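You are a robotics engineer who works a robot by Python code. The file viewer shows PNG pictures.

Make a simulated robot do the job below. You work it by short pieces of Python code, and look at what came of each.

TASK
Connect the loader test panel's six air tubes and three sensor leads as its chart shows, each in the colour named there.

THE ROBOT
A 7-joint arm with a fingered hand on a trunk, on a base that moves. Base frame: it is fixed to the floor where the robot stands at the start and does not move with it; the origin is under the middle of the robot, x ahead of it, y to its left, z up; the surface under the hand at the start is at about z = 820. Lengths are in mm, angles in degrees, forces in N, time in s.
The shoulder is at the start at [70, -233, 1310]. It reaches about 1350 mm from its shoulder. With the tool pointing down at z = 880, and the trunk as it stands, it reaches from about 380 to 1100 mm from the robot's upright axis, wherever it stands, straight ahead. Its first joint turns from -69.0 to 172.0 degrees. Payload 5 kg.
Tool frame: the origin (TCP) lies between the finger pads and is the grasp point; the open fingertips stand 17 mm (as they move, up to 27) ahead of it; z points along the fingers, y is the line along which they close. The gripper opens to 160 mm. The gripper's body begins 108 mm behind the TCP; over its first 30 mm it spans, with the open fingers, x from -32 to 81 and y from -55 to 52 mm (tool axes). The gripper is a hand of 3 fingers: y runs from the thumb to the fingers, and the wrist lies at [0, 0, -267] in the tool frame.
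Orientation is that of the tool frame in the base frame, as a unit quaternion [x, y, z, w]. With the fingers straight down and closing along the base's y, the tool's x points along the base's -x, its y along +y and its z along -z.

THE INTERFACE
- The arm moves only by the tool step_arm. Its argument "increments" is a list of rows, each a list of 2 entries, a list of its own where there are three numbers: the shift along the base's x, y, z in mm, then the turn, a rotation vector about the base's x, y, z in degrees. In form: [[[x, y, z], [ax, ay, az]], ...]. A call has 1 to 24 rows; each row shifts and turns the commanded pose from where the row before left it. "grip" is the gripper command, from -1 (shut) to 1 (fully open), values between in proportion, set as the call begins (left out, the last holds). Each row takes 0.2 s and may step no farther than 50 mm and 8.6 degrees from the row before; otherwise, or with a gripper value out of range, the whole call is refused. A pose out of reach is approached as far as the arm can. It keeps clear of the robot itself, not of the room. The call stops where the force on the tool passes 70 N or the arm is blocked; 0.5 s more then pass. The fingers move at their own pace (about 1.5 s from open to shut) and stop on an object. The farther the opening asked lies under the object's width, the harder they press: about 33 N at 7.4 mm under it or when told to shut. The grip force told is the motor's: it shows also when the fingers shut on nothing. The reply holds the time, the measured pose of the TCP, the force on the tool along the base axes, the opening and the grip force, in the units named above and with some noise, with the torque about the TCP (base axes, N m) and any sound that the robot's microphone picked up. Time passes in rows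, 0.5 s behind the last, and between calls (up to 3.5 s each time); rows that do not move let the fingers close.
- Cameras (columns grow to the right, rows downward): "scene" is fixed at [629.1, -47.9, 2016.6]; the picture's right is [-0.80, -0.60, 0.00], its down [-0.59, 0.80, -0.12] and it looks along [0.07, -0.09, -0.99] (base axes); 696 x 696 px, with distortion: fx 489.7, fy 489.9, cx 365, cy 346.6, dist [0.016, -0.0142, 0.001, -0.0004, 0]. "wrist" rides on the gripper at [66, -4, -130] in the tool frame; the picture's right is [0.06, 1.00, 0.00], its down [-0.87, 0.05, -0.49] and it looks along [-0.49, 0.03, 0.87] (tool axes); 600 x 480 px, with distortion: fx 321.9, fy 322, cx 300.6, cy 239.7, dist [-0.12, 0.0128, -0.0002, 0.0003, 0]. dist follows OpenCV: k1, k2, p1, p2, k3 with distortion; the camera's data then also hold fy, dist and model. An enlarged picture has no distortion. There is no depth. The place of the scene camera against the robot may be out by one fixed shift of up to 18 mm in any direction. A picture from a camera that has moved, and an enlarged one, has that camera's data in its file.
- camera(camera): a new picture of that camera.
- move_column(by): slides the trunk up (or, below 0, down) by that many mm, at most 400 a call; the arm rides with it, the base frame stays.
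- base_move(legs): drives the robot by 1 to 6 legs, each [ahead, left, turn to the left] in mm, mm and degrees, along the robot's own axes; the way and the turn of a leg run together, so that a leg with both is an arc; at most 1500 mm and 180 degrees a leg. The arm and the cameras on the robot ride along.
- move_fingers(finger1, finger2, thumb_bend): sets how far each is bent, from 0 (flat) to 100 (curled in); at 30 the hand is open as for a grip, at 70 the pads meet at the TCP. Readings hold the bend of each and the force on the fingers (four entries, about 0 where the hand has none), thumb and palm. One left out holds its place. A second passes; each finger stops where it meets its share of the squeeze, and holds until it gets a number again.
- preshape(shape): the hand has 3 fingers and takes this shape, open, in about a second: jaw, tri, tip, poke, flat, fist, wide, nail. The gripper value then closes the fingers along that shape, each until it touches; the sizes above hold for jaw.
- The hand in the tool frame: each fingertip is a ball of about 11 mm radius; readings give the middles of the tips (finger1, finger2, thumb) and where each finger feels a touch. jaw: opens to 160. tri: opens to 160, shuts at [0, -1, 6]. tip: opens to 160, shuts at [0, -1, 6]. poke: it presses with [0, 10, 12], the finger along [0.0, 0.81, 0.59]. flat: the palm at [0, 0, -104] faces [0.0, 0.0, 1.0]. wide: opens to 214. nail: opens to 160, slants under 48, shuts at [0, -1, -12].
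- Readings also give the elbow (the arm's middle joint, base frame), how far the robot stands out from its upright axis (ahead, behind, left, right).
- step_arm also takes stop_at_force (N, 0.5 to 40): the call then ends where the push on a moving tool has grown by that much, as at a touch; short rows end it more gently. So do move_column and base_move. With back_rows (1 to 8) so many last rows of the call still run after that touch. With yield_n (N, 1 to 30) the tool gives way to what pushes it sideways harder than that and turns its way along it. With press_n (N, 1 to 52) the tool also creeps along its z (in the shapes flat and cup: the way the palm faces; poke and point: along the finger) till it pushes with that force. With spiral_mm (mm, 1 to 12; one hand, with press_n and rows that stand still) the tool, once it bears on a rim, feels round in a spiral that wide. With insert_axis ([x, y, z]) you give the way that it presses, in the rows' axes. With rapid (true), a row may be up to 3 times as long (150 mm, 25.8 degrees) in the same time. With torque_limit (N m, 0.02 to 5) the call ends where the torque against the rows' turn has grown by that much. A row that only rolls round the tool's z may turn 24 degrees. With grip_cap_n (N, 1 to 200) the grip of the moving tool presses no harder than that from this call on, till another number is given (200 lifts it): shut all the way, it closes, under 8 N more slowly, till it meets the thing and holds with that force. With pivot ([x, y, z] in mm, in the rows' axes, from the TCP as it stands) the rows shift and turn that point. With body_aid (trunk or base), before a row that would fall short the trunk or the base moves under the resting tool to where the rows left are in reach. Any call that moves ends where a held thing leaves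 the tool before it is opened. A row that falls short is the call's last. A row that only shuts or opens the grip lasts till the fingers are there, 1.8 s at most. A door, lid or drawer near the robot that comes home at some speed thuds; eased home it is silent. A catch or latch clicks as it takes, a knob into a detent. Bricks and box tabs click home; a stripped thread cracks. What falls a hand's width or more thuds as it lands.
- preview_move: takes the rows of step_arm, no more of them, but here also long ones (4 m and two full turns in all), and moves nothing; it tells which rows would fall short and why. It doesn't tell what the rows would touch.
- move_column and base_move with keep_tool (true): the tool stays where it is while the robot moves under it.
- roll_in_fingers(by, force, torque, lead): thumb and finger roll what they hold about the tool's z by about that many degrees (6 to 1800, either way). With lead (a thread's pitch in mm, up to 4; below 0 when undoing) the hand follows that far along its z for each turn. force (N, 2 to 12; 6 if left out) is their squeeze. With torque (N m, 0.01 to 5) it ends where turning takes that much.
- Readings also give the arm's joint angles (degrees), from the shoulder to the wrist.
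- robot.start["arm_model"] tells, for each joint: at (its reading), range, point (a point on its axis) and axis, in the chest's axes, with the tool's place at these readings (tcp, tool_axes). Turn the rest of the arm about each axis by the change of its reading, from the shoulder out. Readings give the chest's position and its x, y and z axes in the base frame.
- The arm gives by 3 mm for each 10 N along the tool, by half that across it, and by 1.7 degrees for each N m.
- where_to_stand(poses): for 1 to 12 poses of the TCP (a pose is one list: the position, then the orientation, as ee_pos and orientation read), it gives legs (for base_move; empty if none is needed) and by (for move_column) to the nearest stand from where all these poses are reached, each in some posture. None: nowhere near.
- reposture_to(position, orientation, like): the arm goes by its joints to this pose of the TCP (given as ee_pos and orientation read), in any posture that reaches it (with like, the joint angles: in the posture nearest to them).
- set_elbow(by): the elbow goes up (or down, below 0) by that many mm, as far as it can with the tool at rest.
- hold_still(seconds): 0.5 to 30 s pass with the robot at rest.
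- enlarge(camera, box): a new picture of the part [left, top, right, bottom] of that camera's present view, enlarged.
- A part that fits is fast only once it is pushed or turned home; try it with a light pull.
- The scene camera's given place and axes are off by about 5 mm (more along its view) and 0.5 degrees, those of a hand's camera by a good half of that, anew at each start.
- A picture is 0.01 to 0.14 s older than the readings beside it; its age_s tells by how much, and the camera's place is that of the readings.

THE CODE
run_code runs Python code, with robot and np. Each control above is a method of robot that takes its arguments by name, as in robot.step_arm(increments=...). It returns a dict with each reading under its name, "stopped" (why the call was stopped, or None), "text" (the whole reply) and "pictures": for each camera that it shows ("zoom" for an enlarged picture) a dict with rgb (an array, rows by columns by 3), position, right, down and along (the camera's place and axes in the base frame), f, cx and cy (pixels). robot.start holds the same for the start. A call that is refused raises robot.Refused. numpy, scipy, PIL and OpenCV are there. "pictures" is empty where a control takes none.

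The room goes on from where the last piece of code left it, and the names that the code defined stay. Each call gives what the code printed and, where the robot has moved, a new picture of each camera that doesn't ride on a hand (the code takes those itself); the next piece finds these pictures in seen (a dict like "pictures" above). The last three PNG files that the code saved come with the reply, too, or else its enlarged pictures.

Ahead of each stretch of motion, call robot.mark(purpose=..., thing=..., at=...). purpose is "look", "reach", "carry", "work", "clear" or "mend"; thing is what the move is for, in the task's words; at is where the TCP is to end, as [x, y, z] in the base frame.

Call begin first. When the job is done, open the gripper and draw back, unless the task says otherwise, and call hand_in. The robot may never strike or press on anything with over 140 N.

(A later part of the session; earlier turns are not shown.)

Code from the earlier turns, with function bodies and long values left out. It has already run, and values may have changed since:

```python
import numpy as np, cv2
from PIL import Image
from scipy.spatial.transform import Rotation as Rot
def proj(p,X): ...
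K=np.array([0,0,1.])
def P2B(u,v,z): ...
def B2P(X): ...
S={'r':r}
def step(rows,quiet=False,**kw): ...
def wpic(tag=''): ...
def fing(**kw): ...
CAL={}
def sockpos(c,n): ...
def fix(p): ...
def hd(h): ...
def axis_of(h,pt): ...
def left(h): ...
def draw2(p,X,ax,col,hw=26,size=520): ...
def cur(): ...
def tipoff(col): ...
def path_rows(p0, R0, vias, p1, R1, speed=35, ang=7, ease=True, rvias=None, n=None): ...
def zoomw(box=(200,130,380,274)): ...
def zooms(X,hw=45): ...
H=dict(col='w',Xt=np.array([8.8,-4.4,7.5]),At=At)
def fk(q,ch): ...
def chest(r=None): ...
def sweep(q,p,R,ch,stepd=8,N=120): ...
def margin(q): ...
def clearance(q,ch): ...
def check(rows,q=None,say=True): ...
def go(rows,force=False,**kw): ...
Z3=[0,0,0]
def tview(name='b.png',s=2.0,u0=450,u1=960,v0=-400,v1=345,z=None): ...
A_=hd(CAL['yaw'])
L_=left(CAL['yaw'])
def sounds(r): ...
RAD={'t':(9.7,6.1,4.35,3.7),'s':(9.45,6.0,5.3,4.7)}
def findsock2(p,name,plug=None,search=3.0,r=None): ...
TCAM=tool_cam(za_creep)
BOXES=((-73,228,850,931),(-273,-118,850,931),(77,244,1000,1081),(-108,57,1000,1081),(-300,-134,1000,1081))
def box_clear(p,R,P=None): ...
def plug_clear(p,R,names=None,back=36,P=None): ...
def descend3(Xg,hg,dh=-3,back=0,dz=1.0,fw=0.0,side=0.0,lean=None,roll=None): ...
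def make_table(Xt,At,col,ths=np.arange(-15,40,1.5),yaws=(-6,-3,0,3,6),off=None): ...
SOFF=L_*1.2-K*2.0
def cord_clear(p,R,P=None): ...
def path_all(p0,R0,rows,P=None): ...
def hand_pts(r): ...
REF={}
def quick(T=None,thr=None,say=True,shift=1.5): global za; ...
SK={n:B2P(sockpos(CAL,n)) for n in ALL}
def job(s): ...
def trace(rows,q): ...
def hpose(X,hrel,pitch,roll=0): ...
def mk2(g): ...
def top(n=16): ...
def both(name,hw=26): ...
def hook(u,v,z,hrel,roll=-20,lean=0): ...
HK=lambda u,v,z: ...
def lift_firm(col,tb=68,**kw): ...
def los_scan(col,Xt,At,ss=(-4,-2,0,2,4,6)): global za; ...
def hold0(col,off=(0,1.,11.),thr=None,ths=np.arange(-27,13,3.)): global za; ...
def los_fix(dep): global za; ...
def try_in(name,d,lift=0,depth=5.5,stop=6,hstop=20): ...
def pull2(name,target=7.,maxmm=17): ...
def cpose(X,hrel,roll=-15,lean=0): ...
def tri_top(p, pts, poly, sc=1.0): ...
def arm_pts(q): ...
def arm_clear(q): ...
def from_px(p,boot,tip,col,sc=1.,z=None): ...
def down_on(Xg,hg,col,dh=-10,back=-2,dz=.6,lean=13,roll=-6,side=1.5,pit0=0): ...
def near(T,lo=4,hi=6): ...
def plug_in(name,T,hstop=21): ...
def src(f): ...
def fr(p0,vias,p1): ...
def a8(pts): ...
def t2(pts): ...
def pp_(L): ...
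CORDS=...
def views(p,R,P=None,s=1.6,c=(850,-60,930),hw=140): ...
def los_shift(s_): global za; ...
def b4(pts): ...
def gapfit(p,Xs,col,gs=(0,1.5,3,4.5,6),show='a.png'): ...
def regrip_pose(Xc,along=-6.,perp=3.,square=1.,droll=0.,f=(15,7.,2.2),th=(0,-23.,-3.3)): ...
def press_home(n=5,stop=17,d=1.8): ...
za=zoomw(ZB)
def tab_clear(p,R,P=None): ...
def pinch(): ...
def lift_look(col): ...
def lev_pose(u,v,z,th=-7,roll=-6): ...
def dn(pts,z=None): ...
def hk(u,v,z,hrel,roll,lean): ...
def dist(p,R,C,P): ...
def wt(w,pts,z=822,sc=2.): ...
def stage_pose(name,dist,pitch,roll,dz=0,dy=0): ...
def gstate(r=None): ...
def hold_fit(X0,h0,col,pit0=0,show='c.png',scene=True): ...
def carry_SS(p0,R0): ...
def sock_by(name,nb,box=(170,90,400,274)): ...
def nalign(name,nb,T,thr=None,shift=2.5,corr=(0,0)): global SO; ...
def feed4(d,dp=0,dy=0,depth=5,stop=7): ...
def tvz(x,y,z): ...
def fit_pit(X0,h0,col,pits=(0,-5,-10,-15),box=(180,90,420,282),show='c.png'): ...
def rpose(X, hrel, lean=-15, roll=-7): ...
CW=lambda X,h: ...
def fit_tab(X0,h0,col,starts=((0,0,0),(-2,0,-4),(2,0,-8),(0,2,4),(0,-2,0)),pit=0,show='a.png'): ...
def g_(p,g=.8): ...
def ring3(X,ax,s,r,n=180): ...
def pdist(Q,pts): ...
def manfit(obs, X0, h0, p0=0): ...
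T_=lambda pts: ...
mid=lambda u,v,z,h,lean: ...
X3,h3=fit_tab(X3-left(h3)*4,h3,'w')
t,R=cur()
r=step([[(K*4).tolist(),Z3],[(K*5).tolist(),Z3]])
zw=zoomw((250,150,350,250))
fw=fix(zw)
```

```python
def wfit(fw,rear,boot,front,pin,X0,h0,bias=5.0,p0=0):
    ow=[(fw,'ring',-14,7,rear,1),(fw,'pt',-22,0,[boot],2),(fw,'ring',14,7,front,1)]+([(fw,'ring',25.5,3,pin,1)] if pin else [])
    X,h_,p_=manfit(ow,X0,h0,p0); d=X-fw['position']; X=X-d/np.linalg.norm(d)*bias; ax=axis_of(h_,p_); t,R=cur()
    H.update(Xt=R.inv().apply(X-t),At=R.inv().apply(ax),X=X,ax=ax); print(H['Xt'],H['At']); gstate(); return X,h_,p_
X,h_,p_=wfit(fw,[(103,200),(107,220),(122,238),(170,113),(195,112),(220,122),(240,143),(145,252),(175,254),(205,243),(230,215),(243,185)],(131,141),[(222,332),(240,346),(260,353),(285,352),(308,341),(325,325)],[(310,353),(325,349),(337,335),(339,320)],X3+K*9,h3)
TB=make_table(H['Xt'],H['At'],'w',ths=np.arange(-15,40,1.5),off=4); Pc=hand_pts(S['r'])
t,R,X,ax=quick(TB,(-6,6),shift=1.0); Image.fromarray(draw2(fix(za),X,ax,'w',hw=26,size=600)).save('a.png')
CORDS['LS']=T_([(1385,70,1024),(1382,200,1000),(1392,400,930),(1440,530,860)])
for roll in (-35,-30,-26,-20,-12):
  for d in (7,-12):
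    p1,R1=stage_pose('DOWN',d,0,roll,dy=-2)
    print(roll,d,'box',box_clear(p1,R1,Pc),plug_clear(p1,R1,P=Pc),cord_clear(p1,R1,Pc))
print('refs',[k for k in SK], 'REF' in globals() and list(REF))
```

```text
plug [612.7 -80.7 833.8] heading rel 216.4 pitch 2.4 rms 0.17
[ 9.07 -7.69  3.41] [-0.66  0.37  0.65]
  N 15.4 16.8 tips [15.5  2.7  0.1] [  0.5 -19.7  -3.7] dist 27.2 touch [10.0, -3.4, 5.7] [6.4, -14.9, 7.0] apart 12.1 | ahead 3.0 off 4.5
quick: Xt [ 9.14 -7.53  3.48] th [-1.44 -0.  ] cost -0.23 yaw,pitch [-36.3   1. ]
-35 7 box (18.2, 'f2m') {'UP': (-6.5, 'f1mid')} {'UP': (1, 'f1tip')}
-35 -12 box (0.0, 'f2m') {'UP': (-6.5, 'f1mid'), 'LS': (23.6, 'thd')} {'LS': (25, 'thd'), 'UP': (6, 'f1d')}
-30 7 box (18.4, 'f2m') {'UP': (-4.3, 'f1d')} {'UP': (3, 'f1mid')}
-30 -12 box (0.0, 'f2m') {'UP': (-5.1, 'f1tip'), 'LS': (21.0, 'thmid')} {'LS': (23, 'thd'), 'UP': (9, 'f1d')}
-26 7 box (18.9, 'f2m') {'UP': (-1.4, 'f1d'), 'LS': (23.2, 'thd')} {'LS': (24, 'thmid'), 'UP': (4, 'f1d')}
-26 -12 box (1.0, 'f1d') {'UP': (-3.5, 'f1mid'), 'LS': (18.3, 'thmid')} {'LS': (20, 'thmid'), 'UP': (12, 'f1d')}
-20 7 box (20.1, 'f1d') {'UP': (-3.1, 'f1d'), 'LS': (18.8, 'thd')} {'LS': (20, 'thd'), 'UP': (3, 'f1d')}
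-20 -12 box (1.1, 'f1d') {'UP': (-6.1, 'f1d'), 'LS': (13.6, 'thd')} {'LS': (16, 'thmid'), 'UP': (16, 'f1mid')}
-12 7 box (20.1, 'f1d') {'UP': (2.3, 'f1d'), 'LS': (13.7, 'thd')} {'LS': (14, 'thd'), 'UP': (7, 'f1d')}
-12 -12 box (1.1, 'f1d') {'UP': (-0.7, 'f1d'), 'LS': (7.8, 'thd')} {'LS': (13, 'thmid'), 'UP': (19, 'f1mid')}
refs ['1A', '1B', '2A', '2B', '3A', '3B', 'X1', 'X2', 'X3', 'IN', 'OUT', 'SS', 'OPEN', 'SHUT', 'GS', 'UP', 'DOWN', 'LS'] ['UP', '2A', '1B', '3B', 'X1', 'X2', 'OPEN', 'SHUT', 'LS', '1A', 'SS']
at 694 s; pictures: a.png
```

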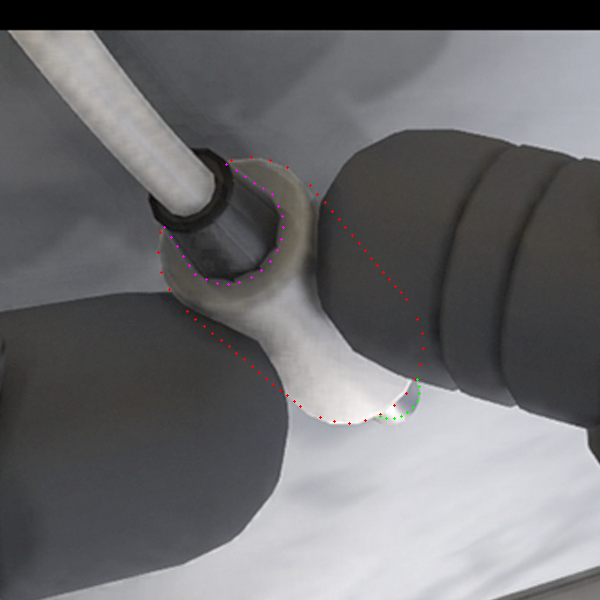

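```python
H['Xt']=np.array([7.7,-7.7,6.8]); gstate()
TB=make_table(H['Xt'],H['At'],'w',ths=np.arange(-15,40,1.5),off=4)
for dy in (-4,0,4):
 for roll in (-30,-26,-22,-18,-14,-10,-6):
  o=[]
  for d in (7,-3,-13):
    p1,R1=stage_pose('DOWN',d,0,roll,dy=dy); pc_=plug_clear(p1,R1,P=Pc)
    o.append((box_clear(p1,R1,Pc)[0],pc_.get('UP',(99,))[0],pc_.get('LS',(99,))[0]))
  print(dy,roll,o)
p1,R1=stage_pose('DOWN',-12,0,-22); Image.fromarray(views(p1,R1,Pc,s=3,c=(870,-200,1040),hw=75)).save('a.png')
```

```text
N 15.4 16.8 tips [15.5  2.7  0.1] [  0.5 -19.7  -3.7] dist 27.2 touch [10.0, -3.4, 5.7] [6.4, -14.9, 7.0] apart 12.1 | ahead 6.2 off 6.0
-4 -30 [(19.8, -2.2, 99), (10.0, -5.2, 99), (1.4, -6.2, 24.8)]
-4 -26 [(20.7, -1.7, 99), (11.1, -4.7, 24.3), (1.6, -4.7, 22.3)]
-4 -22 [(21.7, -2.2, 24.8), (11.7, -5.5, 21.5), (1.7, -5.5, 19.5)]
-4 -18 [(21.8, -0.5, 22.2), (11.8, -3.6, 18.4), (1.8, -4.2, 16.7)]
-4 -14 [(21.9, 1.8, 19.9), (11.9, -0.7, 15.6), (1.9, -1.7, 14.1)]
-4 -10 [(22.0, 4.4, 17.9), (12.0, 2.2, 13.1), (2.0, 1.1, 11.5)]
-4 -6 [(22.2, 7.2, 16.4), (12.2, 5.2, 10.8), (2.2, 4.0, 8.8)]
0 -30 [(23.2, -0.3, 99), (13.3, -3.3, 23.5), (3.5, -4.0, 21.7)]
0 -26 [(23.6, 0.5, 24.8), (13.9, -2.9, 21.1), (4.4, -3.9, 18.9)]
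0 -22 [(24.2, 0.2, 21.8), (14.4, -3.3, 18.6), (4.4, -6.3, 16.2)]
0 -18 [(24.4, 1.3, 19.0), (14.4, -0.7, 16.1), (4.4, -3.7, 13.0)]
0 -14 [(24.4, 3.6, 16.4), (14.4, 2.4, 13.0), (4.4, -0.6, 10.0)]
0 -10 [(24.4, 6.3, 14.1), (14.4, 5.2, 9.8), (4.4, 2.2, 7.2)]
0 -6 [(24.4, 9.0, 12.3), (14.4, 7.9, 7.1), (4.4, 4.9, 4.8)]
4 -30 [(25.7, 0.5, 24.3), (15.7, -2.7, 20.2), (5.7, -5.7, 17.6)]
4 -26 [(25.6, 3.3, 21.9), (15.6, -2.4, 17.8), (5.6, -5.4, 16.1)]
4 -22 [(25.6, 3.5, 19.2), (15.6, -2.2, 15.6), (5.6, -5.2, 13.2)]
4 -18 [(25.6, 4.5, 16.1), (15.6, 0.6, 13.2), (5.6, -2.4, 10.6)]
4 -14 [(25.5, 6.2, 13.2), (15.5, 3.3, 11.0), (5.5, 0.3, 8.0)]
4 -10 [(25.5, 8.5, 10.5), (15.5, 6.3, 7.6), (5.5, 3.3, 4.6)]
4 -6 [(25.5, 11.0, 8.3), (15.5, 9.3, 4.3), (5.5, 6.3, 1.3)]
at 694 s; pictures: a.png
```

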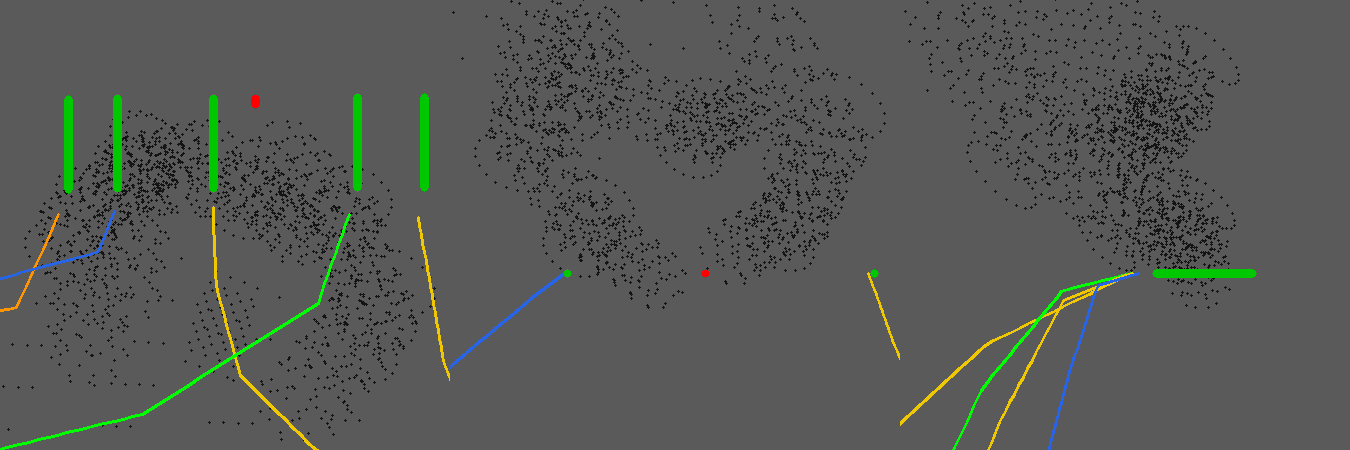

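```python
p0,R0=cur(); p1,R1=stage_pose('DOWN',7,0,-24,dy=1)
vs=[hpose(P2B(615,-76,892),188,0,0),hpose(P2B(645,-62,958),137,0,0),hpose(P2B(695,-62,1000),88,0,0),hpose(P2B(752,-108,1018),42,0,-6),hpose(P2B(822,-186,1026),10,0,-22)]
f=fr(p0,[v[0] for v in vs],p1); rows=path_rows(p0,R0,[v[0] for v in vs],p1,R1,speed=32,ang=8.4,rvias=[(a,v[1]) for a,v in zip(f,vs)])
print(len(rows)); ok,q=check(rows); trace(rows,None); path_all(p0,R0,rows,Pc)
```

```text
29
sim: rows 29 margin 9 clear 2 ok True end [  52.  130. -118.  108.  -12.  -33.   75.] elbow [ 496. -305. 1684.]
     [ -42.  103.  -41.   93.  -40.   37. -103.] 24 110 [ 656.   37. 1548.]
     [-26. 106. -63.  94. -22.  49. -78.] 40 80 [ 649.   23. 1600.]
     [ -6. 108. -88.  93.   0.  57. -50.] 39 63 [ 638.  -32. 1629.]
     [  19.  111. -112.   93.   18.   58.  -21.] 35 76 [ 615. -112. 1649.]
     [  38.  118. -126.   95.   25.   52.   -0.] 21 103 [ 573. -201. 1666.]
     [  48.  126. -131.  100.   24.   40.   16.] 16 44 [ 521. -276. 1679.]
     [  53.  133. -132.  107.   23.   22.   27.] 14 3 [ 470. -328. 1692.]
     [  56.  137. -131.  113.   20.    2.   39.] 10 10 [ 435. -359. 1694.]
     [  53.  136. -126.  116.   10.  -23.   52.] 11 8 [ 447. -343. 1706.]
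     [  52.  131. -119.  110.  -10.  -34.   73.] 16 13 [ 489. -309. 1689.]
     [  52.  130. -118.  108.  -12.  -33.   75.] 17 16 [ 496. -305. 1684.]
0 [612. -82. 857.] box (99, None) wall 278 tab 17 {} {}
1 [612. -81. 873.] box (99, None) wall 274 tab 33 {} {}
2 [612. -79. 889.] box (99, None) wall 269 tab 48 {} {}
3 [612. -77. 905.] box (99, None) wall 266 tab 64 {} {}
4 [613. -75. 916.] box (99, None) wall 262 tab 75 {} {}
5 [617. -73. 927.] box (99, None) wall 260 tab 86 {} {}
6 [622. -70. 938.] box (99, None) wall 245 tab 97 {} {}
7 [627. -66. 949.] box (99, None) wall 230 tab 108 {} {}
8 [634. -63. 959.] box (99, None) wall 217 tab 118 {} {}
9 [641. -61. 968.] box (99, None) wall 206 tab 127 {} {}
10 [647. -59. 977.] box (99, None) wall 197 tab 135 {} {}
11 [655. -58. 985.] box (99, None) wall 190 tab 144 {} {}
12 [665. -57. 993.] box (99, None) wall 185 tab 151 {} {}
13 [ 674.  -57. 1000.] box (99, None) wall 178 tab 159 {} {}
14 [ 684.  -57. 1006.] box (99, None) wall 175 tab 165 {} {}
15 [ 692.  -58. 1011.] box (99, None) wall 174 tab 170 {} {}
16 [ 702.  -61. 1016.] box (99, None) wall 174 tab 175 {} {}
17 [ 712.  -67. 1020.] box (99, None) wall 167 tab 180 {} {}
18 [ 722.  -75. 1023.] box (99, None) wall 161 tab 184 {} {}
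19 [ 733.  -85. 1026.] box (99, None) wall 156 tab 188 {} {}
20 [ 744.  -95. 1029.] box (99, None) wall 155 tab 190 {} {}
21 [ 754. -105. 1030.] box (99, None) wall 157 tab 192 {} {}
22 [ 770. -122. 1033.] box (99, None) wall 154 tab 194 {} {}
23 [ 786. -141. 1035.] box (99, None) wall 151 tab 196 {} {}
24 [ 801. -159. 1036.] box (99, None) wall 149 tab 197 {} {}
25 [ 818. -175. 1037.] box (87.1, 'thtip') wall 140 tab 197 {} {}
26 [ 842. -190. 1037.] box (65.4, 'thtip') wall 131 tab 196 {} {'UP': (25, 'f1tip')}
27 [ 871. -201. 1034.] box (37.4, 'f2m') wall 124 tab 193 {'UP': (8.7, 'f1tip')} {'UP': (7, 'f1d')}
28 [ 882. -204. 1033.] box (24.5, 'f2m') wall 123 tab 192 {'UP': (1.3, 'f1d'), 'LS': (22.6, 'thd')} {'LS': (24, 'thmid'), 'UP': (1, 'f1d')}
at 694 s; pictures: none, as the robot has not moved
```

```python
print(S['r']['trunk travel left (down, up)'],S['r']['chest position'],B2P(S['r']['elbow']))
```

```text
[-890.0, 50.0] [-128.1, 60.9, 1495.9] [ 650.84   42.16 1539.2 ]
at 694 s; pictures: none, as the robot has not moved
```

```python
ch=chest()
L=sweep(q,p1,R1,ch,stepd=10,N=30)
for qq in L: print(qq.round(),round(margin(qq)),round(clearance(qq,ch)),B2P(fk(qq,ch)[2][3]).round())
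def mk(vl,p1,R1,speed=32):
    vs=[hpose(P2B(*v[:3]),*v[3:]) for v in vl]; f=fr(p0,[v[0] for v in vs],p1)
    return path_rows(p0,R0,[v[0] for v in vs],p1,R1,speed=speed,ang=8.4,rvias=[(a,v[1]) for a,v in zip(f,vs)])
V1=[(615,-70,880,188,0,0),(640,-40,925,137,0,0),(680,-25,960,88,0,0),(740,-60,990,42,0,-8),(810,-170,1022,8,0,-22)]
V2=[(615,-70,880,188,0,0),(640,-40,925,137,0,-12),(680,-25,960,88,0,-20),(740,-60,990,42,0,-24),(810,-170,1022,8,0,-26)]
V3=[(615,-70,880,188,0,0),(640,-40,925,137,10,-12),(680,-25,960,88,15,-20),(740,-60,990,42,12,-24),(810,-170,1022,8,4,-26)]
V4=[(615,-70,890,188,0,0),(640,-50,950,137,10,-15),(690,-45,990,88,15,-28),(745,-85,1010,42,12,-30),(815,-180,1025,8,4,-28)]
for Vv in (V1,V2,V3,V4):
    rows=mk(Vv,p1,R1); print(len(rows)); check(rows); trace(rows,None)
```

```text
[-69. 120. -72. 107.  36. -41. 125.] -3 93 [ 632.  197. 1574.]
[-61. 119. -75. 107.  33. -40. 121.] 5 119 [ 634.  171. 1603.]
[-53. 118. -79. 107.  30. -38. 118.] 13 144 [ 634.  143. 1628.]
[-44. 117. -82. 108.  27. -37. 115.] 22 144 [ 633.  115. 1650.]
[-36. 117. -86. 108.  24. -37. 112.] 30 144 [ 630.   86. 1669.]
[-28. 116. -90. 108.  21. -36. 109.] 31 144 [ 626.   57. 1685.]
[-20. 116. -94. 108.  19. -35. 106.] 31 144 [ 621.   27. 1699.]
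[-11. 117. -98. 108.  16. -34. 104.] 30 144 [ 614.   -5. 1710.]
[  -3.  117. -102.  108.   13.  -34.  101.] 30 144 [ 606.  -37. 1719.]
[   5.  118. -105.  108.   10.  -34.   98.] 29 144 [ 597.  -72. 1725.]
[  13.  119. -109.  108.    7.  -33.   94.] 28 144 [ 586. -107. 1729.]
[  21.  121. -111.  108.    3.  -33.   91.] 26 144 [ 572. -145. 1729.]
[  29.  123. -114.  108.   -0.  -33.   87.] 24 136 [ 557. -184. 1724.]
[  37.  125. -116.  108.   -4.  -33.   84.] 22 96 [ 540. -224. 1715.]
[  45.  127. -118.  108.   -8.  -33.   80.] 20 56 [ 520. -264. 1701.]
[  53.  130. -118.  108.  -12.  -34.   75.] 17 18 [ 499. -303. 1681.]
[  60.  132. -119.  108.  -16.  -35.   71.] 15 -10 [ 476. -340. 1654.]
[  67.  135. -119.  108.  -21.  -36.   66.] 12 -11 [ 452. -374. 1622.]
[  74.  138. -118.  108.  -25.  -37.   62.] 9 -4 [ 427. -403. 1584.]
[  81.  141. -117.  107.  -29.  -38.   57.] 6 -6 [ 402. -426. 1541.]
[  88.  144. -115.  107.  -33.  -40.   52.] 3 -7 [ 378. -443. 1494.]
[  94.  147. -113.  107.  -38.  -42.   48.] 0 2 [ 355. -453. 1444.]
[ 101.  149. -111.  107.  -42.  -44.   43.] -2 8 [ 335. -455. 1392.]
[ 107.  152. -108.  106.  -46.  -46.   38.] -5 10 [ 316. -450. 1340.]
[ 114.  154. -105.  106.  -49.  -49.   33.] -7 16 [ 300. -438. 1288.]
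[ 120.  156. -102.  106.  -53.  -52.   28.] -9 26 [ 287. -418. 1237.]
[127. 157. -99. 106. -56. -55.  23.] -10 39 [ 278. -392. 1189.]
[133. 158. -95. 105. -59. -58.  17.] -11 54 [ 272. -360. 1145.]
[139. 159. -92. 105. -61. -61.  12.] -12 71 [ 269. -323. 1105.]
[145. 160. -88. 105. -62. -64.   6.] -13 88 [ 269. -282. 1071.]
[151. 161. -85. 105. -63. -67.  -1.] -14 103 [ 272. -239. 1042.]
29
sim: rows 29 margin 14 clear 37 ok True end [  42.  127. -117.  108.   -6.  -33.   81.] elbow [ 526. -249. 1712.]
     [ -42.  102.  -41.   93.  -40.   37. -103.] 24 110 [ 656.   36. 1546.]
     [-27. 105. -62.  93. -23.  49. -78.] 39 79 [ 651.   20. 1589.]
     [ -7. 106. -86.  92.   1.  57. -47.] 41 62 [ 642.  -32. 1610.]
     [  16.  108. -111.   92.   24.   55.  -16.] 36 73 [ 626.  -97. 1622.]
     [  33.  112. -127.   95.   35.   46.    7.] 20 110 [ 600. -163. 1638.]
     [  42.  119. -132.  102.   36.   31.   22.] 15 91 [ 566. -220. 1659.]
     [  45.  125. -133.  110.   34.   10.   32.] 14 59 [ 530. -261. 1684.]
     [  46.  128. -131.  117.   28.  -12.   44.] 16 37 [ 506. -283. 1700.]
     [  42.  130. -123.  118.   12.  -32.   63.] 17 50 [ 502. -270. 1727.]
     [  42.  127. -117.  110.   -5.  -34.   80.] 20 69 [ 522. -251. 1715.]
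     [  42.  127. -117.  108.   -6.  -33.   81.] 20 71 [ 526. -249. 1712.]
29
sim: rows 29 margin 13 clear 72 ok True end [  36.  125. -116.  108.   -3.  -33.   84.] elbow [ 540. -218. 1721.]
     [ -42.  102.  -41.   93.  -40.   37. -103.] 24 110 [ 656.   36. 1546.]
     [-27. 105. -62.  93. -22.  49. -77.] 39 79 [ 650.   19. 1590.]
     [ -4. 107. -91.  93.  10.  53. -47.] 40 74 [ 639.  -40. 1617.]
     [  17.  108. -117.   94.   37.   47.  -19.] 30 101 [ 625. -103. 1621.]
     [  27.  112. -129.  101.   46.   31.   -4.] 18 91 [ 604. -148. 1643.]
     [  34.  116. -134.  109.   49.   11.    6.] 13 85 [ 583. -185. 1662.]
     [  36.  120. -133.  117.   45.   -9.   18.] 14 110 [ 562. -210. 1684.]
     [  37.  123. -128.  121.   35.  -30.   35.] 19 99 [ 548. -221. 1702.]
     [  35.  126. -120.  120.   13.  -39.   64.] 21 100 [ 533. -220. 1733.]
     [  36.  125. -116.  110.   -2.  -34.   83.] 22 101 [ 538. -219. 1724.]
     [  36.  125. -116.  108.   -3.  -33.   84.] 22 102 [ 540. -218. 1721.]
30
sim: rows 30 margin 3 clear 23 ok False end [  24.  122. -112.  108.    2.  -33.   90.] elbow [ 565. -159. 1732.]
     [ -42.  102.  -41.   93.  -40.   37. -104.] 24 110 [ 657.   36. 1546.]
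     [-27. 105. -62.  93. -23.  49. -78.] 39 79 [ 651.   20. 1589.]
     [ -3. 104. -92.  90.  10.  60. -48.] 43 58 [ 643.  -44. 1597.]
     [  30.  104. -130.   86.   47.   58.  -12.] 17 71 [ 629. -120. 1571.]
     [  30.  101. -144.   88.   75.   35.    9.] 3 36 [ 633. -116. 1550.]
     [  26.  102. -144.   98.   81.   13.   14.] 3 27 [ 632. -115. 1561.]
     [  27.  104. -144.  108.   81.   -8.   17.] 3 47 [ 626. -125. 1579.]
     [  29.  108. -140.  117.   74.  -30.   23.] 7 92 [ 614. -144. 1611.]
     [  25.  118. -126.  120.   45.  -44.   50.] 21 134 [ 582. -158. 1696.]
     [  24.  122. -114.  114.    8.  -40.   84.] 25 161 [ 564. -159. 1735.]
     [  24.  122. -112.  108.    2.  -33.   90.] 25 147 [ 565. -159. 1732.]
30
sim: rows 30 margin 3 clear -22 ok True end [  71.  137. -118.  108.  -23.  -36.   64.] elbow [ 434. -393. 1604.]
     [ -42.  103.  -41.   93.  -40.   37. -103.] 24 110 [ 656.   37. 1548.]
     [-26. 106. -63.  93. -22.  49. -78.] 40 79 [ 649.   22. 1598.]
     [ -1. 106. -94.  91.  10.  59. -50.] 41 61 [ 638.  -48. 1615.]
     [  33.  108. -130.   88.   41.   59.  -19.] 17 77 [ 616. -144. 1601.]
     [  54.  119. -144.   94.   42.   48.  -10.] 3 40 [ 557. -256. 1614.]
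     [  68.  133. -144.  103.   32.   33.  -10.] 3 -16 [ 457. -374. 1605.]
     [  72.  141. -143.  113.   30.   10.   -6.] 4 8 [ 393. -424. 1593.]
     [  75.  144. -141.  120.   29.  -17.    1.] 3 39 [ 370. -441. 1580.]
     [  72.  143. -133.  121.   15.  -39.   24.] 4 32 [ 386. -427. 1601.]
     [  70.  139. -121.  114.  -17.  -42.   58.] 8 10 [ 419. -402. 1613.]
     [  71.  137. -118.  108.  -23.  -36.   64.] 10 -3 [ 434. -393. 1604.]
at 694 s; pictures: none, as the robot has not moved
```

```python
V5=[(615,-72,886,188,0,0),(640,-42,938,137,0,-12),(682,-28,975,88,0,-20),(742,-64,1000,42,0,-24),(810,-170,1024,8,0,-26)]
rows=mk(V5,p1,R1); ok,_=check(rows); 
p=np.array(p0); R=R0; m=[]
for d_,rv in rows:
    p=p+d_; R=Rot.from_rotvec(np.radians(rv))*R; m.append(cord_clear(p,R,Pc))
print(m); assert ok
r=go(rows[:24]); print(r['finger forces'],r['touch'],sounds(r))
t,R,X,ax=quick(TB,(-10,35),shift=2.5); gstate(); print(B2P(X))
w=wpic(); Image.fromarray(np.hstack([draw2(fix(za),X,ax,'w',hw=26,size=480),g_(w)])).save('a.png'); tview('b.png')
```

```text
sim: rows 29 margin 13 clear 73 ok True end [  40.  126. -116.  108.   -5.  -33.   82.] elbow [ 531. -238. 1715.]
[{}, {}, {}, {}, {}, {}, {}, {}, {}, {}, {}, {}, {}, {}, {}, {}, {}, {}, {}, {}, {}, {}, {}, {}, {}, {}, {'UP': (21, 'f1tip')}, {'UP': (5, 'f1d')}, {'LS': (24, 'thmid'), 'UP': (1, 'f1d')}]
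sim: rows 24 margin 13 clear 73 ok True end [  39.  127. -123.  121.   19.  -36.   52.] elbow [ 521. -245. 1725.]
t 700.2 P [ 778.73 -115.37 1030.2 ] F(uvz) [0.29 0.41 0.3 ] M [0.01, -0.05, 0.0] open 12.6 gf 15.6 J [6.1, 117.6, -112.0, 120.4, 38.0, -40.0, 61.4] stop: None
[15.4, 0.0, 0.0, 0.1, 15.6, 0.0] [[11.8, -3.5, 3.2], None, [6.5, -14.4, 6.9]] []
quick: Xt [ 7.47 -7.52  6.25] th [12.03  0.04] cost -0.29 yaw,pitch [24.1 11.5]
  N 15.4 15.6 tips [15.5  2.7  0.1] [  0.5 -19.7  -3.7] dist 27.2 touch [11.8, -3.5, 3.2] [6.5, -14.4, 6.9] apart 12.7 | ahead 4.8 off 6.5
[ 777.54 -122.22 1018.67]
at 700 s; pictures: scene, a.png, b.png
```

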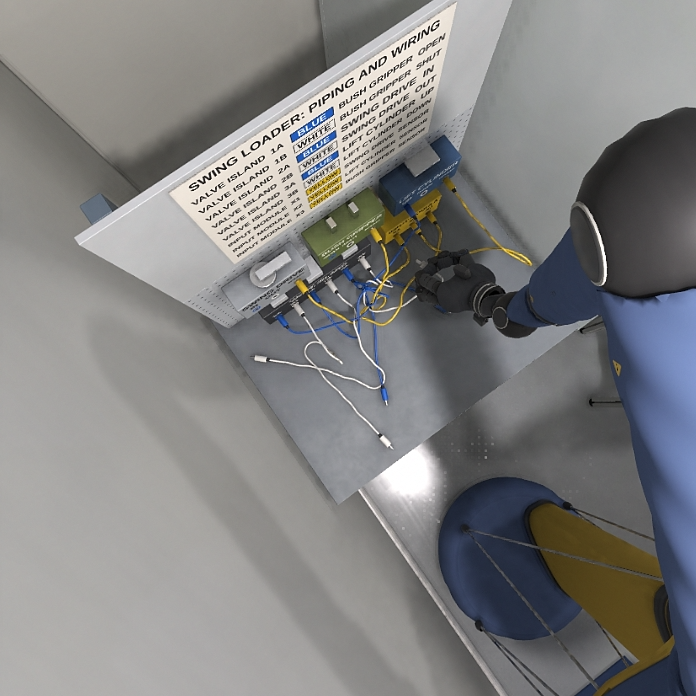

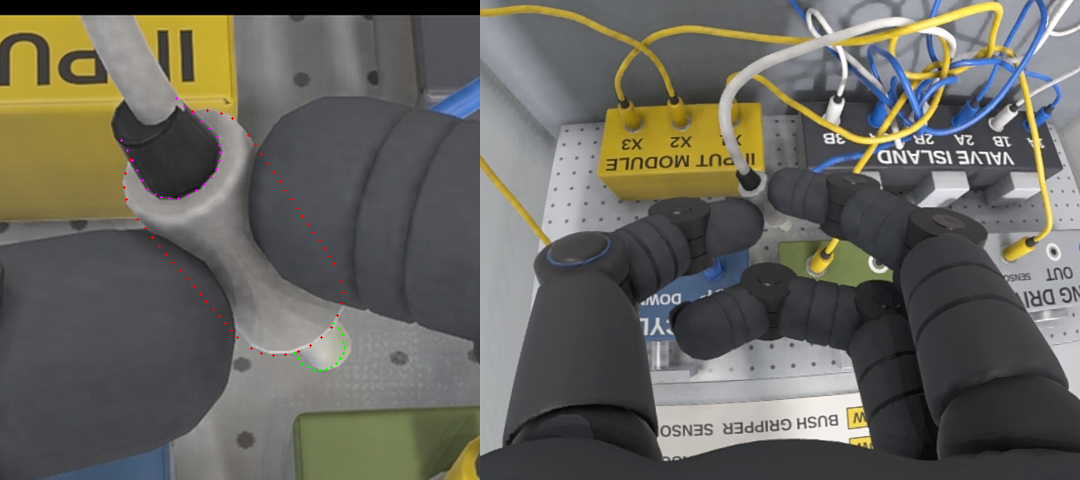

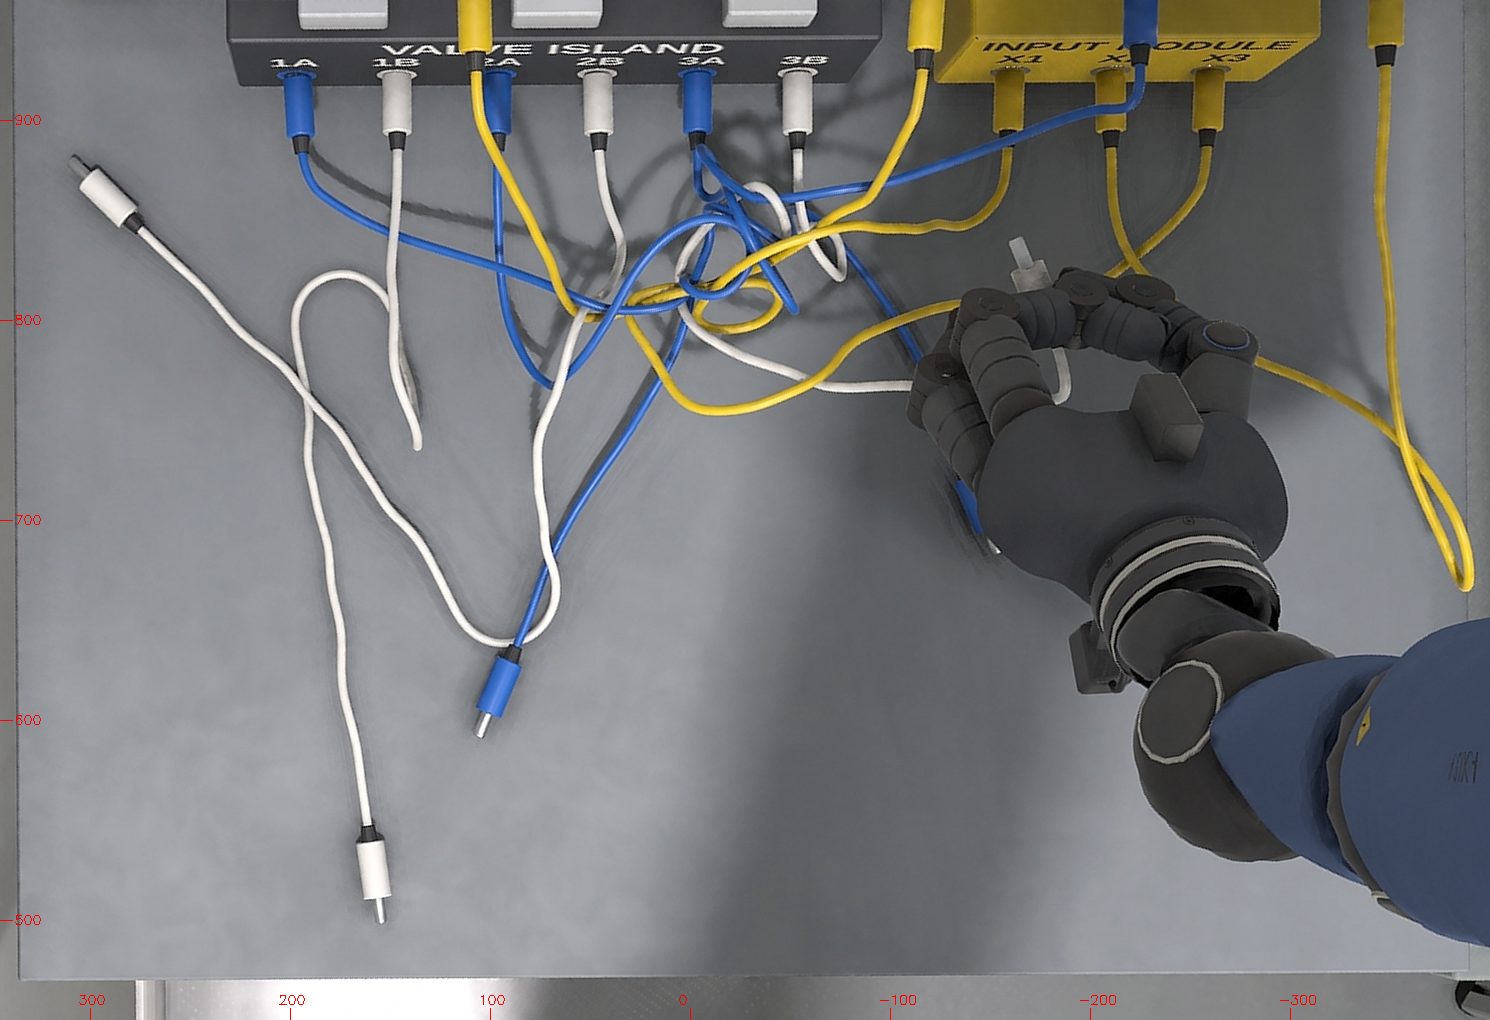

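```python
zs=fix(zooms(X,14)); Image.fromarray(draw2(zs,X,ax,'w',hw=34,size=680)).save('a.png')
for pit in (0,4):
 for roll in (-30,-24,-18,-12,-6):
  o=[]
  for d in (7,-3,-13):
    p1,R1=stage_pose('DOWN',d,pit,roll,dy=1); pc_=plug_clear(p1,R1,P=Pc)
    o.append((box_clear(p1,R1,Pc),pc_.get('UP',(99,))[0],pc_.get('LS',(99,))[0]))
  print(pit,roll,o)
```

```text
0 -30 [((8.9, 'f2m'), -2.8, 99), ((0.0, 'f2m'), -4.2, 99), ((0.0, 'f2mid'), -4.2, 23.7)]
0 -24 [((9.4, 'f2m'), -0.6, 23.2), ((1.2, 'f2m'), -2.6, 21.0), ((0.0, 'f2mid'), -5.6, 19.3)]
0 -18 [((10.7, 'f2m'), 1.2, 18.4), ((4.4, 'f2m'), 0.2, 16.9), ((0.0, 'f2m'), -2.8, 14.3)]
0 -12 [((12.3, 'f2m'), 5.3, 13.9), ((7.0, 'f2m'), 4.8, 12.4), ((0.1, 'f1d'), 1.8, 9.4)]
0 -6 [((13.5, 'f2m'), 9.8, 9.9), ((8.4, 'f2m'), 9.0, 7.4), ((0.0, 'f1d'), 6.1, 4.4)]
4 -30 [((13.0, 'f2m'), -2.4, 99), ((3.0, 'f2m'), -5.4, 23.5), ((0.0, 'f2m'), -5.4, 22.1)]
4 -24 [((13.5, 'f2m'), -0.3, 21.6), ((3.8, 'f2m'), -2.3, 19.2), ((0.7, 'f2m'), -4.5, 17.1)]
4 -18 [((14.6, 'f2m'), 0.1, 16.9), ((6.3, 'f2m'), -1.7, 15.2), ((1.4, 'f1d'), -4.7, 12.2)]
4 -12 [((16.0, 'f2m'), 3.7, 12.5), ((8.2, 'f2m'), 2.7, 10.1), ((1.6, 'f1d'), -0.3, 7.1)]
4 -6 [((17.1, 'f2m'), 8.0, 9.0), ((9.8, 'f2m'), 7.2, 5.3), ((1.8, 'f1d'), 4.2, 2.3)]
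at 700 s; pictures: a.png
```

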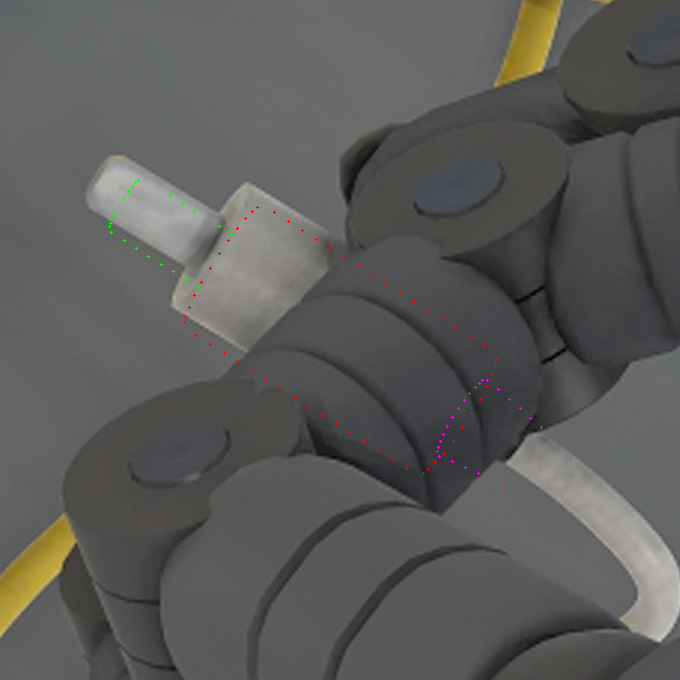

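```python
ray_=H['Xt']-TCAM['position']; H['Xt']=H['Xt']+ray_/np.linalg.norm(ray_)*2.4; gstate()
TB=make_table(H['Xt'],H['At'],'w',ths=np.arange(-25,30,1.5),off=4)
p0,R0=cur(); p1,R1=stage_pose('DOWN',7,4,-22,dy=1)
va,Ra=hpose(P2B(826,-192,1027),8,8,-26); f=fr(p0,[va],p1)
rows=path_rows(p0,R0,[va],p1,R1,speed=22,ang=6,rvias=[(f[0],Ra)]); check(rows); path_all(p0,R0,rows,Pc)
```

```text
N 15.4 15.6 tips [15.5  2.7  0.1] [  0.5 -19.7  -3.7] dist 27.2 touch [11.8, -3.5, 3.2] [6.5, -14.4, 6.9] apart 12.7 | ahead 6.6 off 8.0
sim: rows 8 margin 24 clear 137 ok True end [   6.  120. -105.  106.    7.  -22.  100.] elbow [ 588.  -78. 1744.]
0 [ 783. -127. 1031.] box (99, None) wall 186 tab 190 {} {}
1 [ 792. -145. 1035.] box (99, None) wall 171 tab 193 {} {}
2 [ 804. -162. 1037.] box (99, None) wall 157 tab 196 {} {}
3 [ 819. -177. 1038.] box (87.8, 'thtip') wall 145 tab 197 {} {}
4 [ 835. -190. 1038.] box (69.9, 'f2m') wall 135 tab 197 {} {}
5 [ 854. -198. 1036.] box (48.0, 'f2m') wall 128 tab 196 {'UP': (21.0, 'f1d')} {'UP': (19, 'f1tip')}
6 [ 874. -203. 1033.] box (25.2, 'f2m') wall 124 tab 193 {'UP': (6.2, 'f1d')} {'UP': (6, 'f1d')}
7 [ 882. -204. 1031.] box (16.0, 'f2m') wall 123 tab 192 {'UP': (1.2, 'f1d'), 'LS': (22.1, 'thd')} {'LS': (23, 'thd'), 'UP': (2, 'f1d')}
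at 700 s; pictures: none, as the robot has not moved
```

```python
r=go(rows,stop_at_force=2.3); print(r['finger forces'],r['touch'],sounds(r))
t,R,X,ax=quick(TB,(-10,22),shift=2.5); gstate(); print(B2P(X))
SO=sockpos(CAL,'DOWN')+SOFF; S['al']=(za,X,ax,SO,'DOWN'); zs=both('DOWN')
w=wpic(); Image.fromarray(g_(w)).resize((1000,800)).save('c.png'); tview('b.png')
```

```text
sim: rows 8 margin 24 clear 137 ok True end [   6.  120. -105.  106.    7.  -22.  100.] elbow [ 588.  -78. 1744.]
t 706.7 P [ 882.53 -204.48 1031.  ] F(uvz) [-1.19  2.77 -0.6 ] M [-0.01, -0.07, -0.02] open 12.2 gf 15.2 J [6.6, 119.8, -105.0, 105.8, 6.7, -21.8, 99.2] stop: None
[15.8, 0.1, 0.1, 0.0, 15.2, 0.0] [[13.0, -3.6, 3.2], None, [7.0, -16.0, 6.5]] []
quick: Xt [ 6.39 -7.29  8.06] th [6.83 0.  ] cost -0.5 yaw,pitch [ 1.8 10.6]
  N 15.8 15.2 tips [15.4  2.9 -0.5] [  0.5 -19.7  -3.7] dist 27.3 touch [13.0, -3.6, 3.2] [7.0, -16.0, 6.5] apart 14.2 | ahead 5.7 off 8.6
[ 878.58 -210.08 1018.52]
at 707 s; pictures: scene, a.png, c.png, b.png
```

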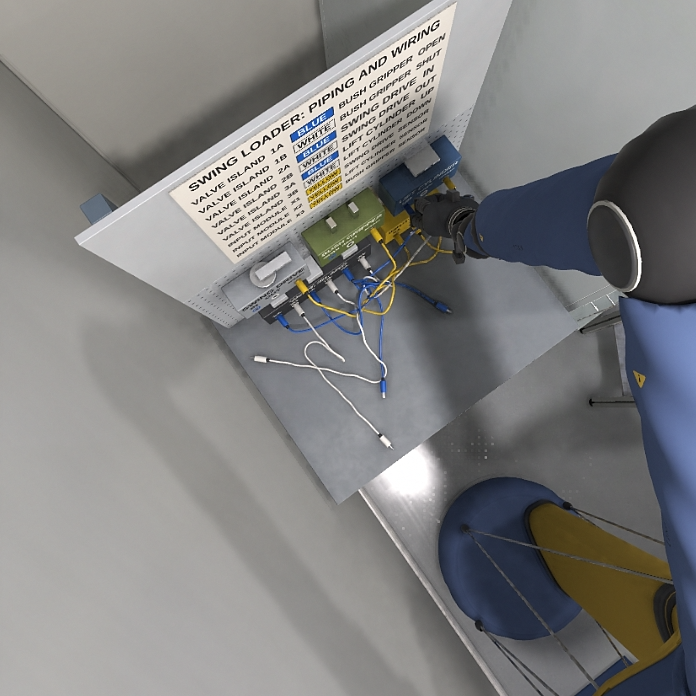

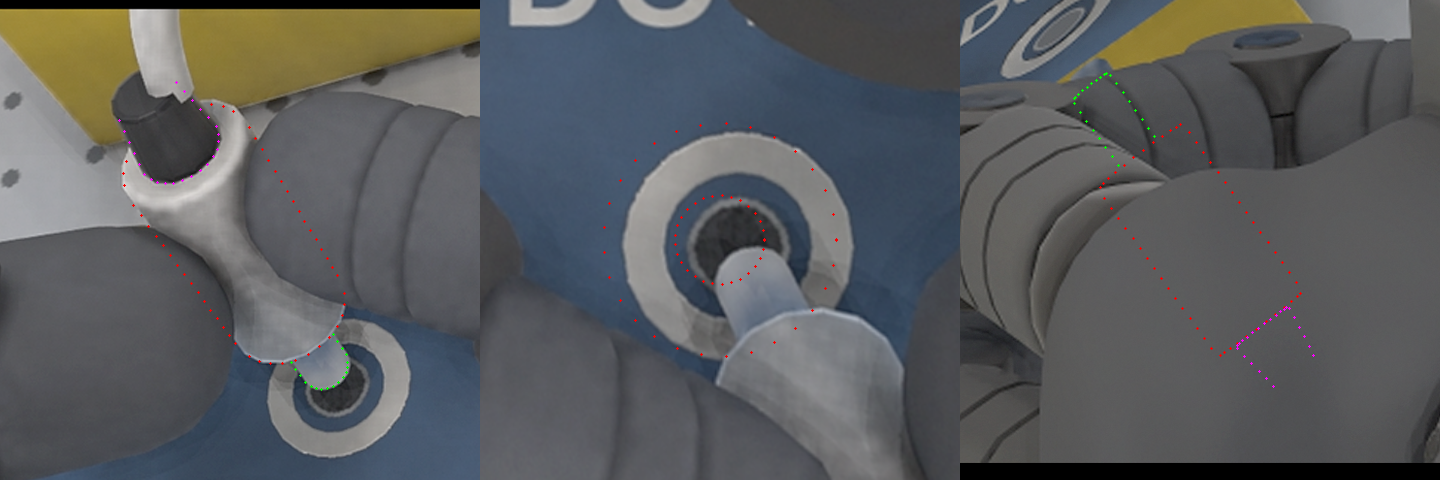

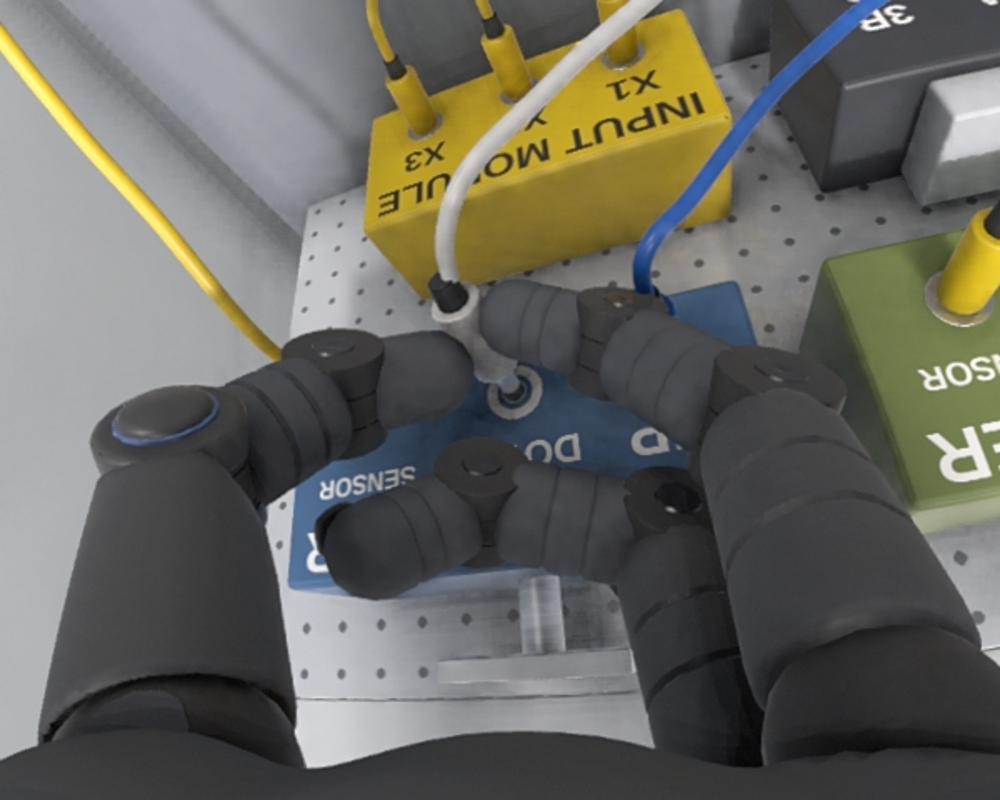

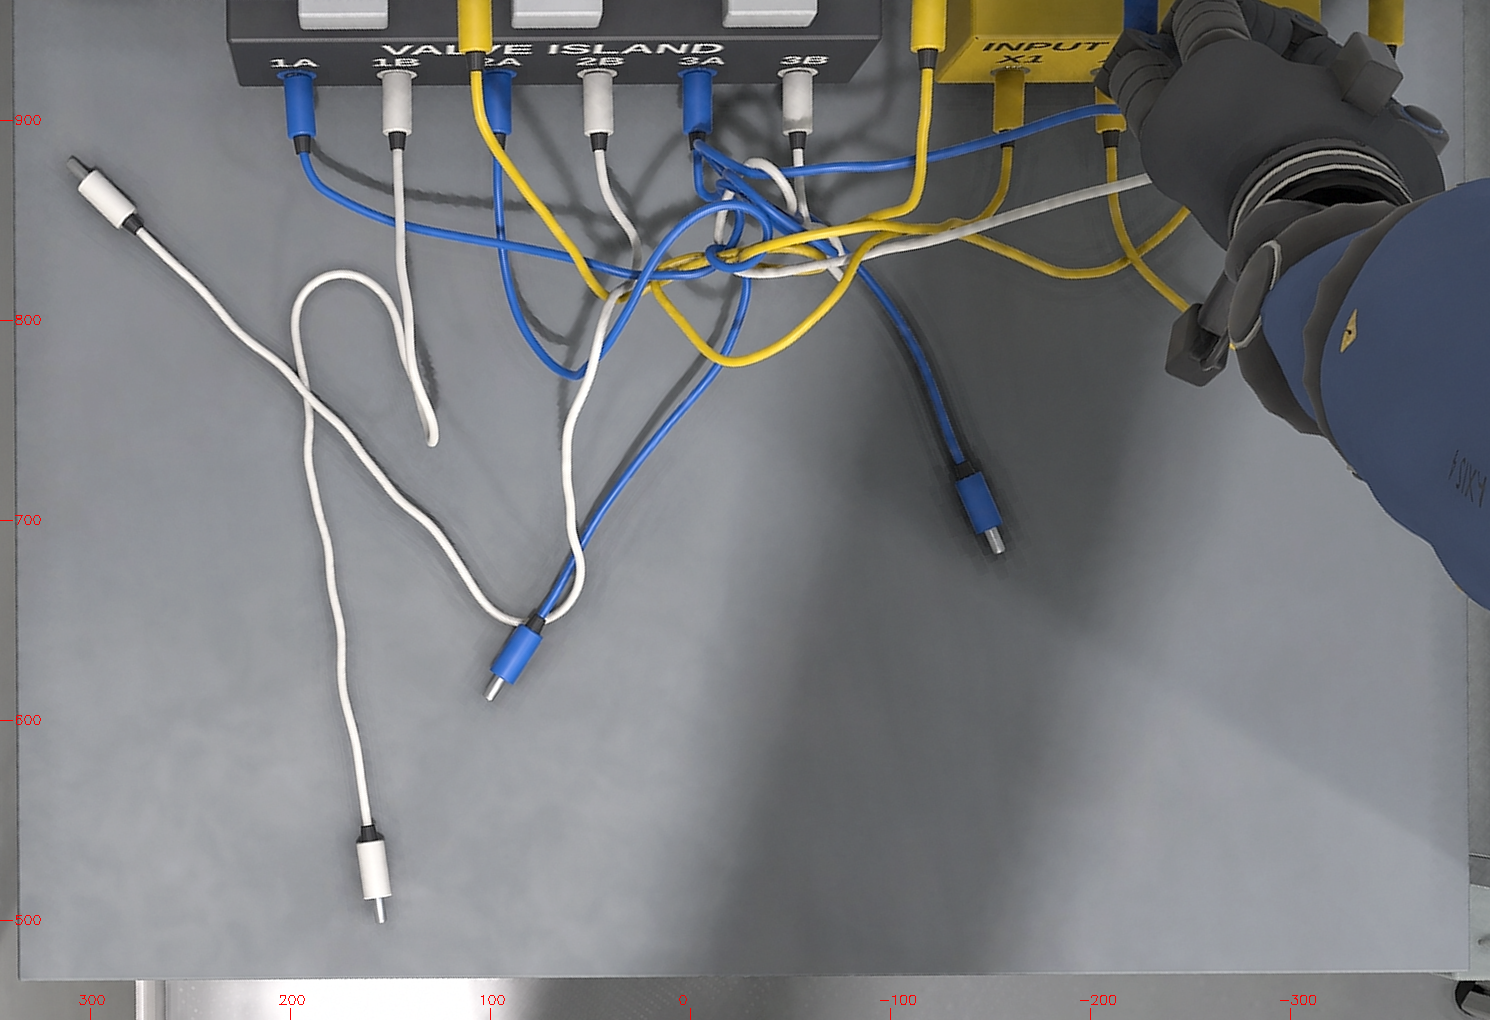

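```python
Xs,c,im=findsock2(za,'DOWN',(X,ax,'w'),3.75); SO=Xs; d=SO-(X+ax*tipoff('w')); print(B2P(SO-sockpos(CAL,'DOWN')),c,np.round([d@A_,d@L_,d[2]],2))
Image.fromarray(im).save('a.png')
t,R=cur(); tip=X+ax*26
for dp,dr in ((0,0),(-3,0),(-3,6),(-3,10),(-6,10)):
    Q=Rot.from_rotvec(np.radians(-L_*dp+A_*dr)); o=[]
    for dep in (5,):
        pn=tip+d+A_*dep+Q.apply(t-tip); o.append((box_clear(pn,Q*R,Pc),plug_clear(pn,Q*R,P=Pc)))
    print(dp,dr,o)
print(BOXES)
```

```text
[ 0.   -0.34 -2.7 ] 1.6045179483184415 [ 8.18 -1.54 -2.18]
0 0 [((2.7, 'f2m'), {'UP': (-4.1, 'f1mid'), 'LS': (15.3, 'thmid')})]
-3 0 [((0.0, 'f2m'), {'UP': (-2.7, 'f1d'), 'LS': (16.5, 'thmid')})]
-3 6 [((2.4, 'f2m'), {'UP': (-3.2, 'f1d'), 'LS': (12.5, 'thd')})]
-3 10 [((4.1, 'f2m'), {'UP': (0.1, 'f1d'), 'LS': (9.4, 'thd')})]
-6 10 [((4.0, 'f2m'), {'UP': (1.8, 'f1d'), 'LS': (10.9, 'thd')})]
((-73, 228, 850, 931), (-273, -118, 850, 931), (77, 244, 1000, 1081), (-108, 57, 1000, 1081), (-300, -134, 1000, 1081))
at 707 s; pictures: a.png
```

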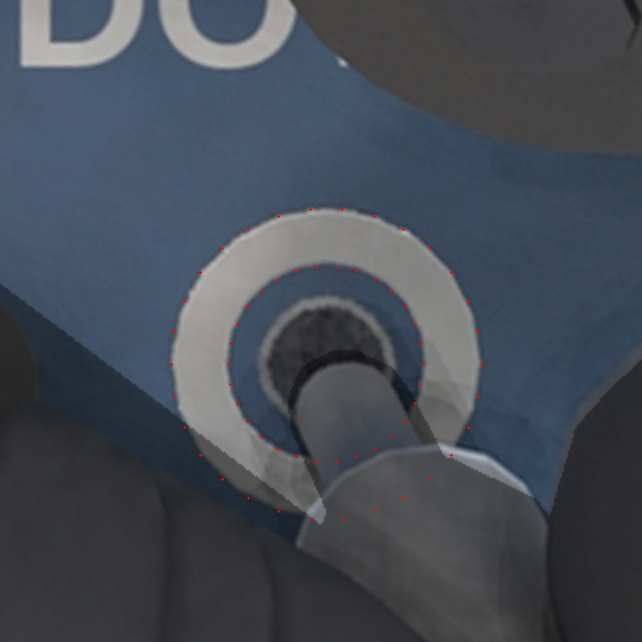

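```python
zs=fix(zooms(SO,9)); im=g_(zs,.6).copy()
for Q,c_ in ((ring3(SO,A_,0,9.7,40),(255,0,0)),(ring3(X,ax,25.5,3,20),(0,255,0)),(ring3(X,ax,27.4,1.8,12),(255,255,0))):
    for q in proj(zs,Q): cv2.circle(im,(int(round(q[0])),int(round(q[1]))),1,c_,-1)
Image.fromarray(im).resize((1044,1044),Image.BICUBIC).save('a.png'); print(RAD)
```

```text
{'t': (9.7, 6.1, 4.35, 3.7), 's': (9.45, 6.0, 5.3, 4.7)}
at 707 s; pictures: a.png
```

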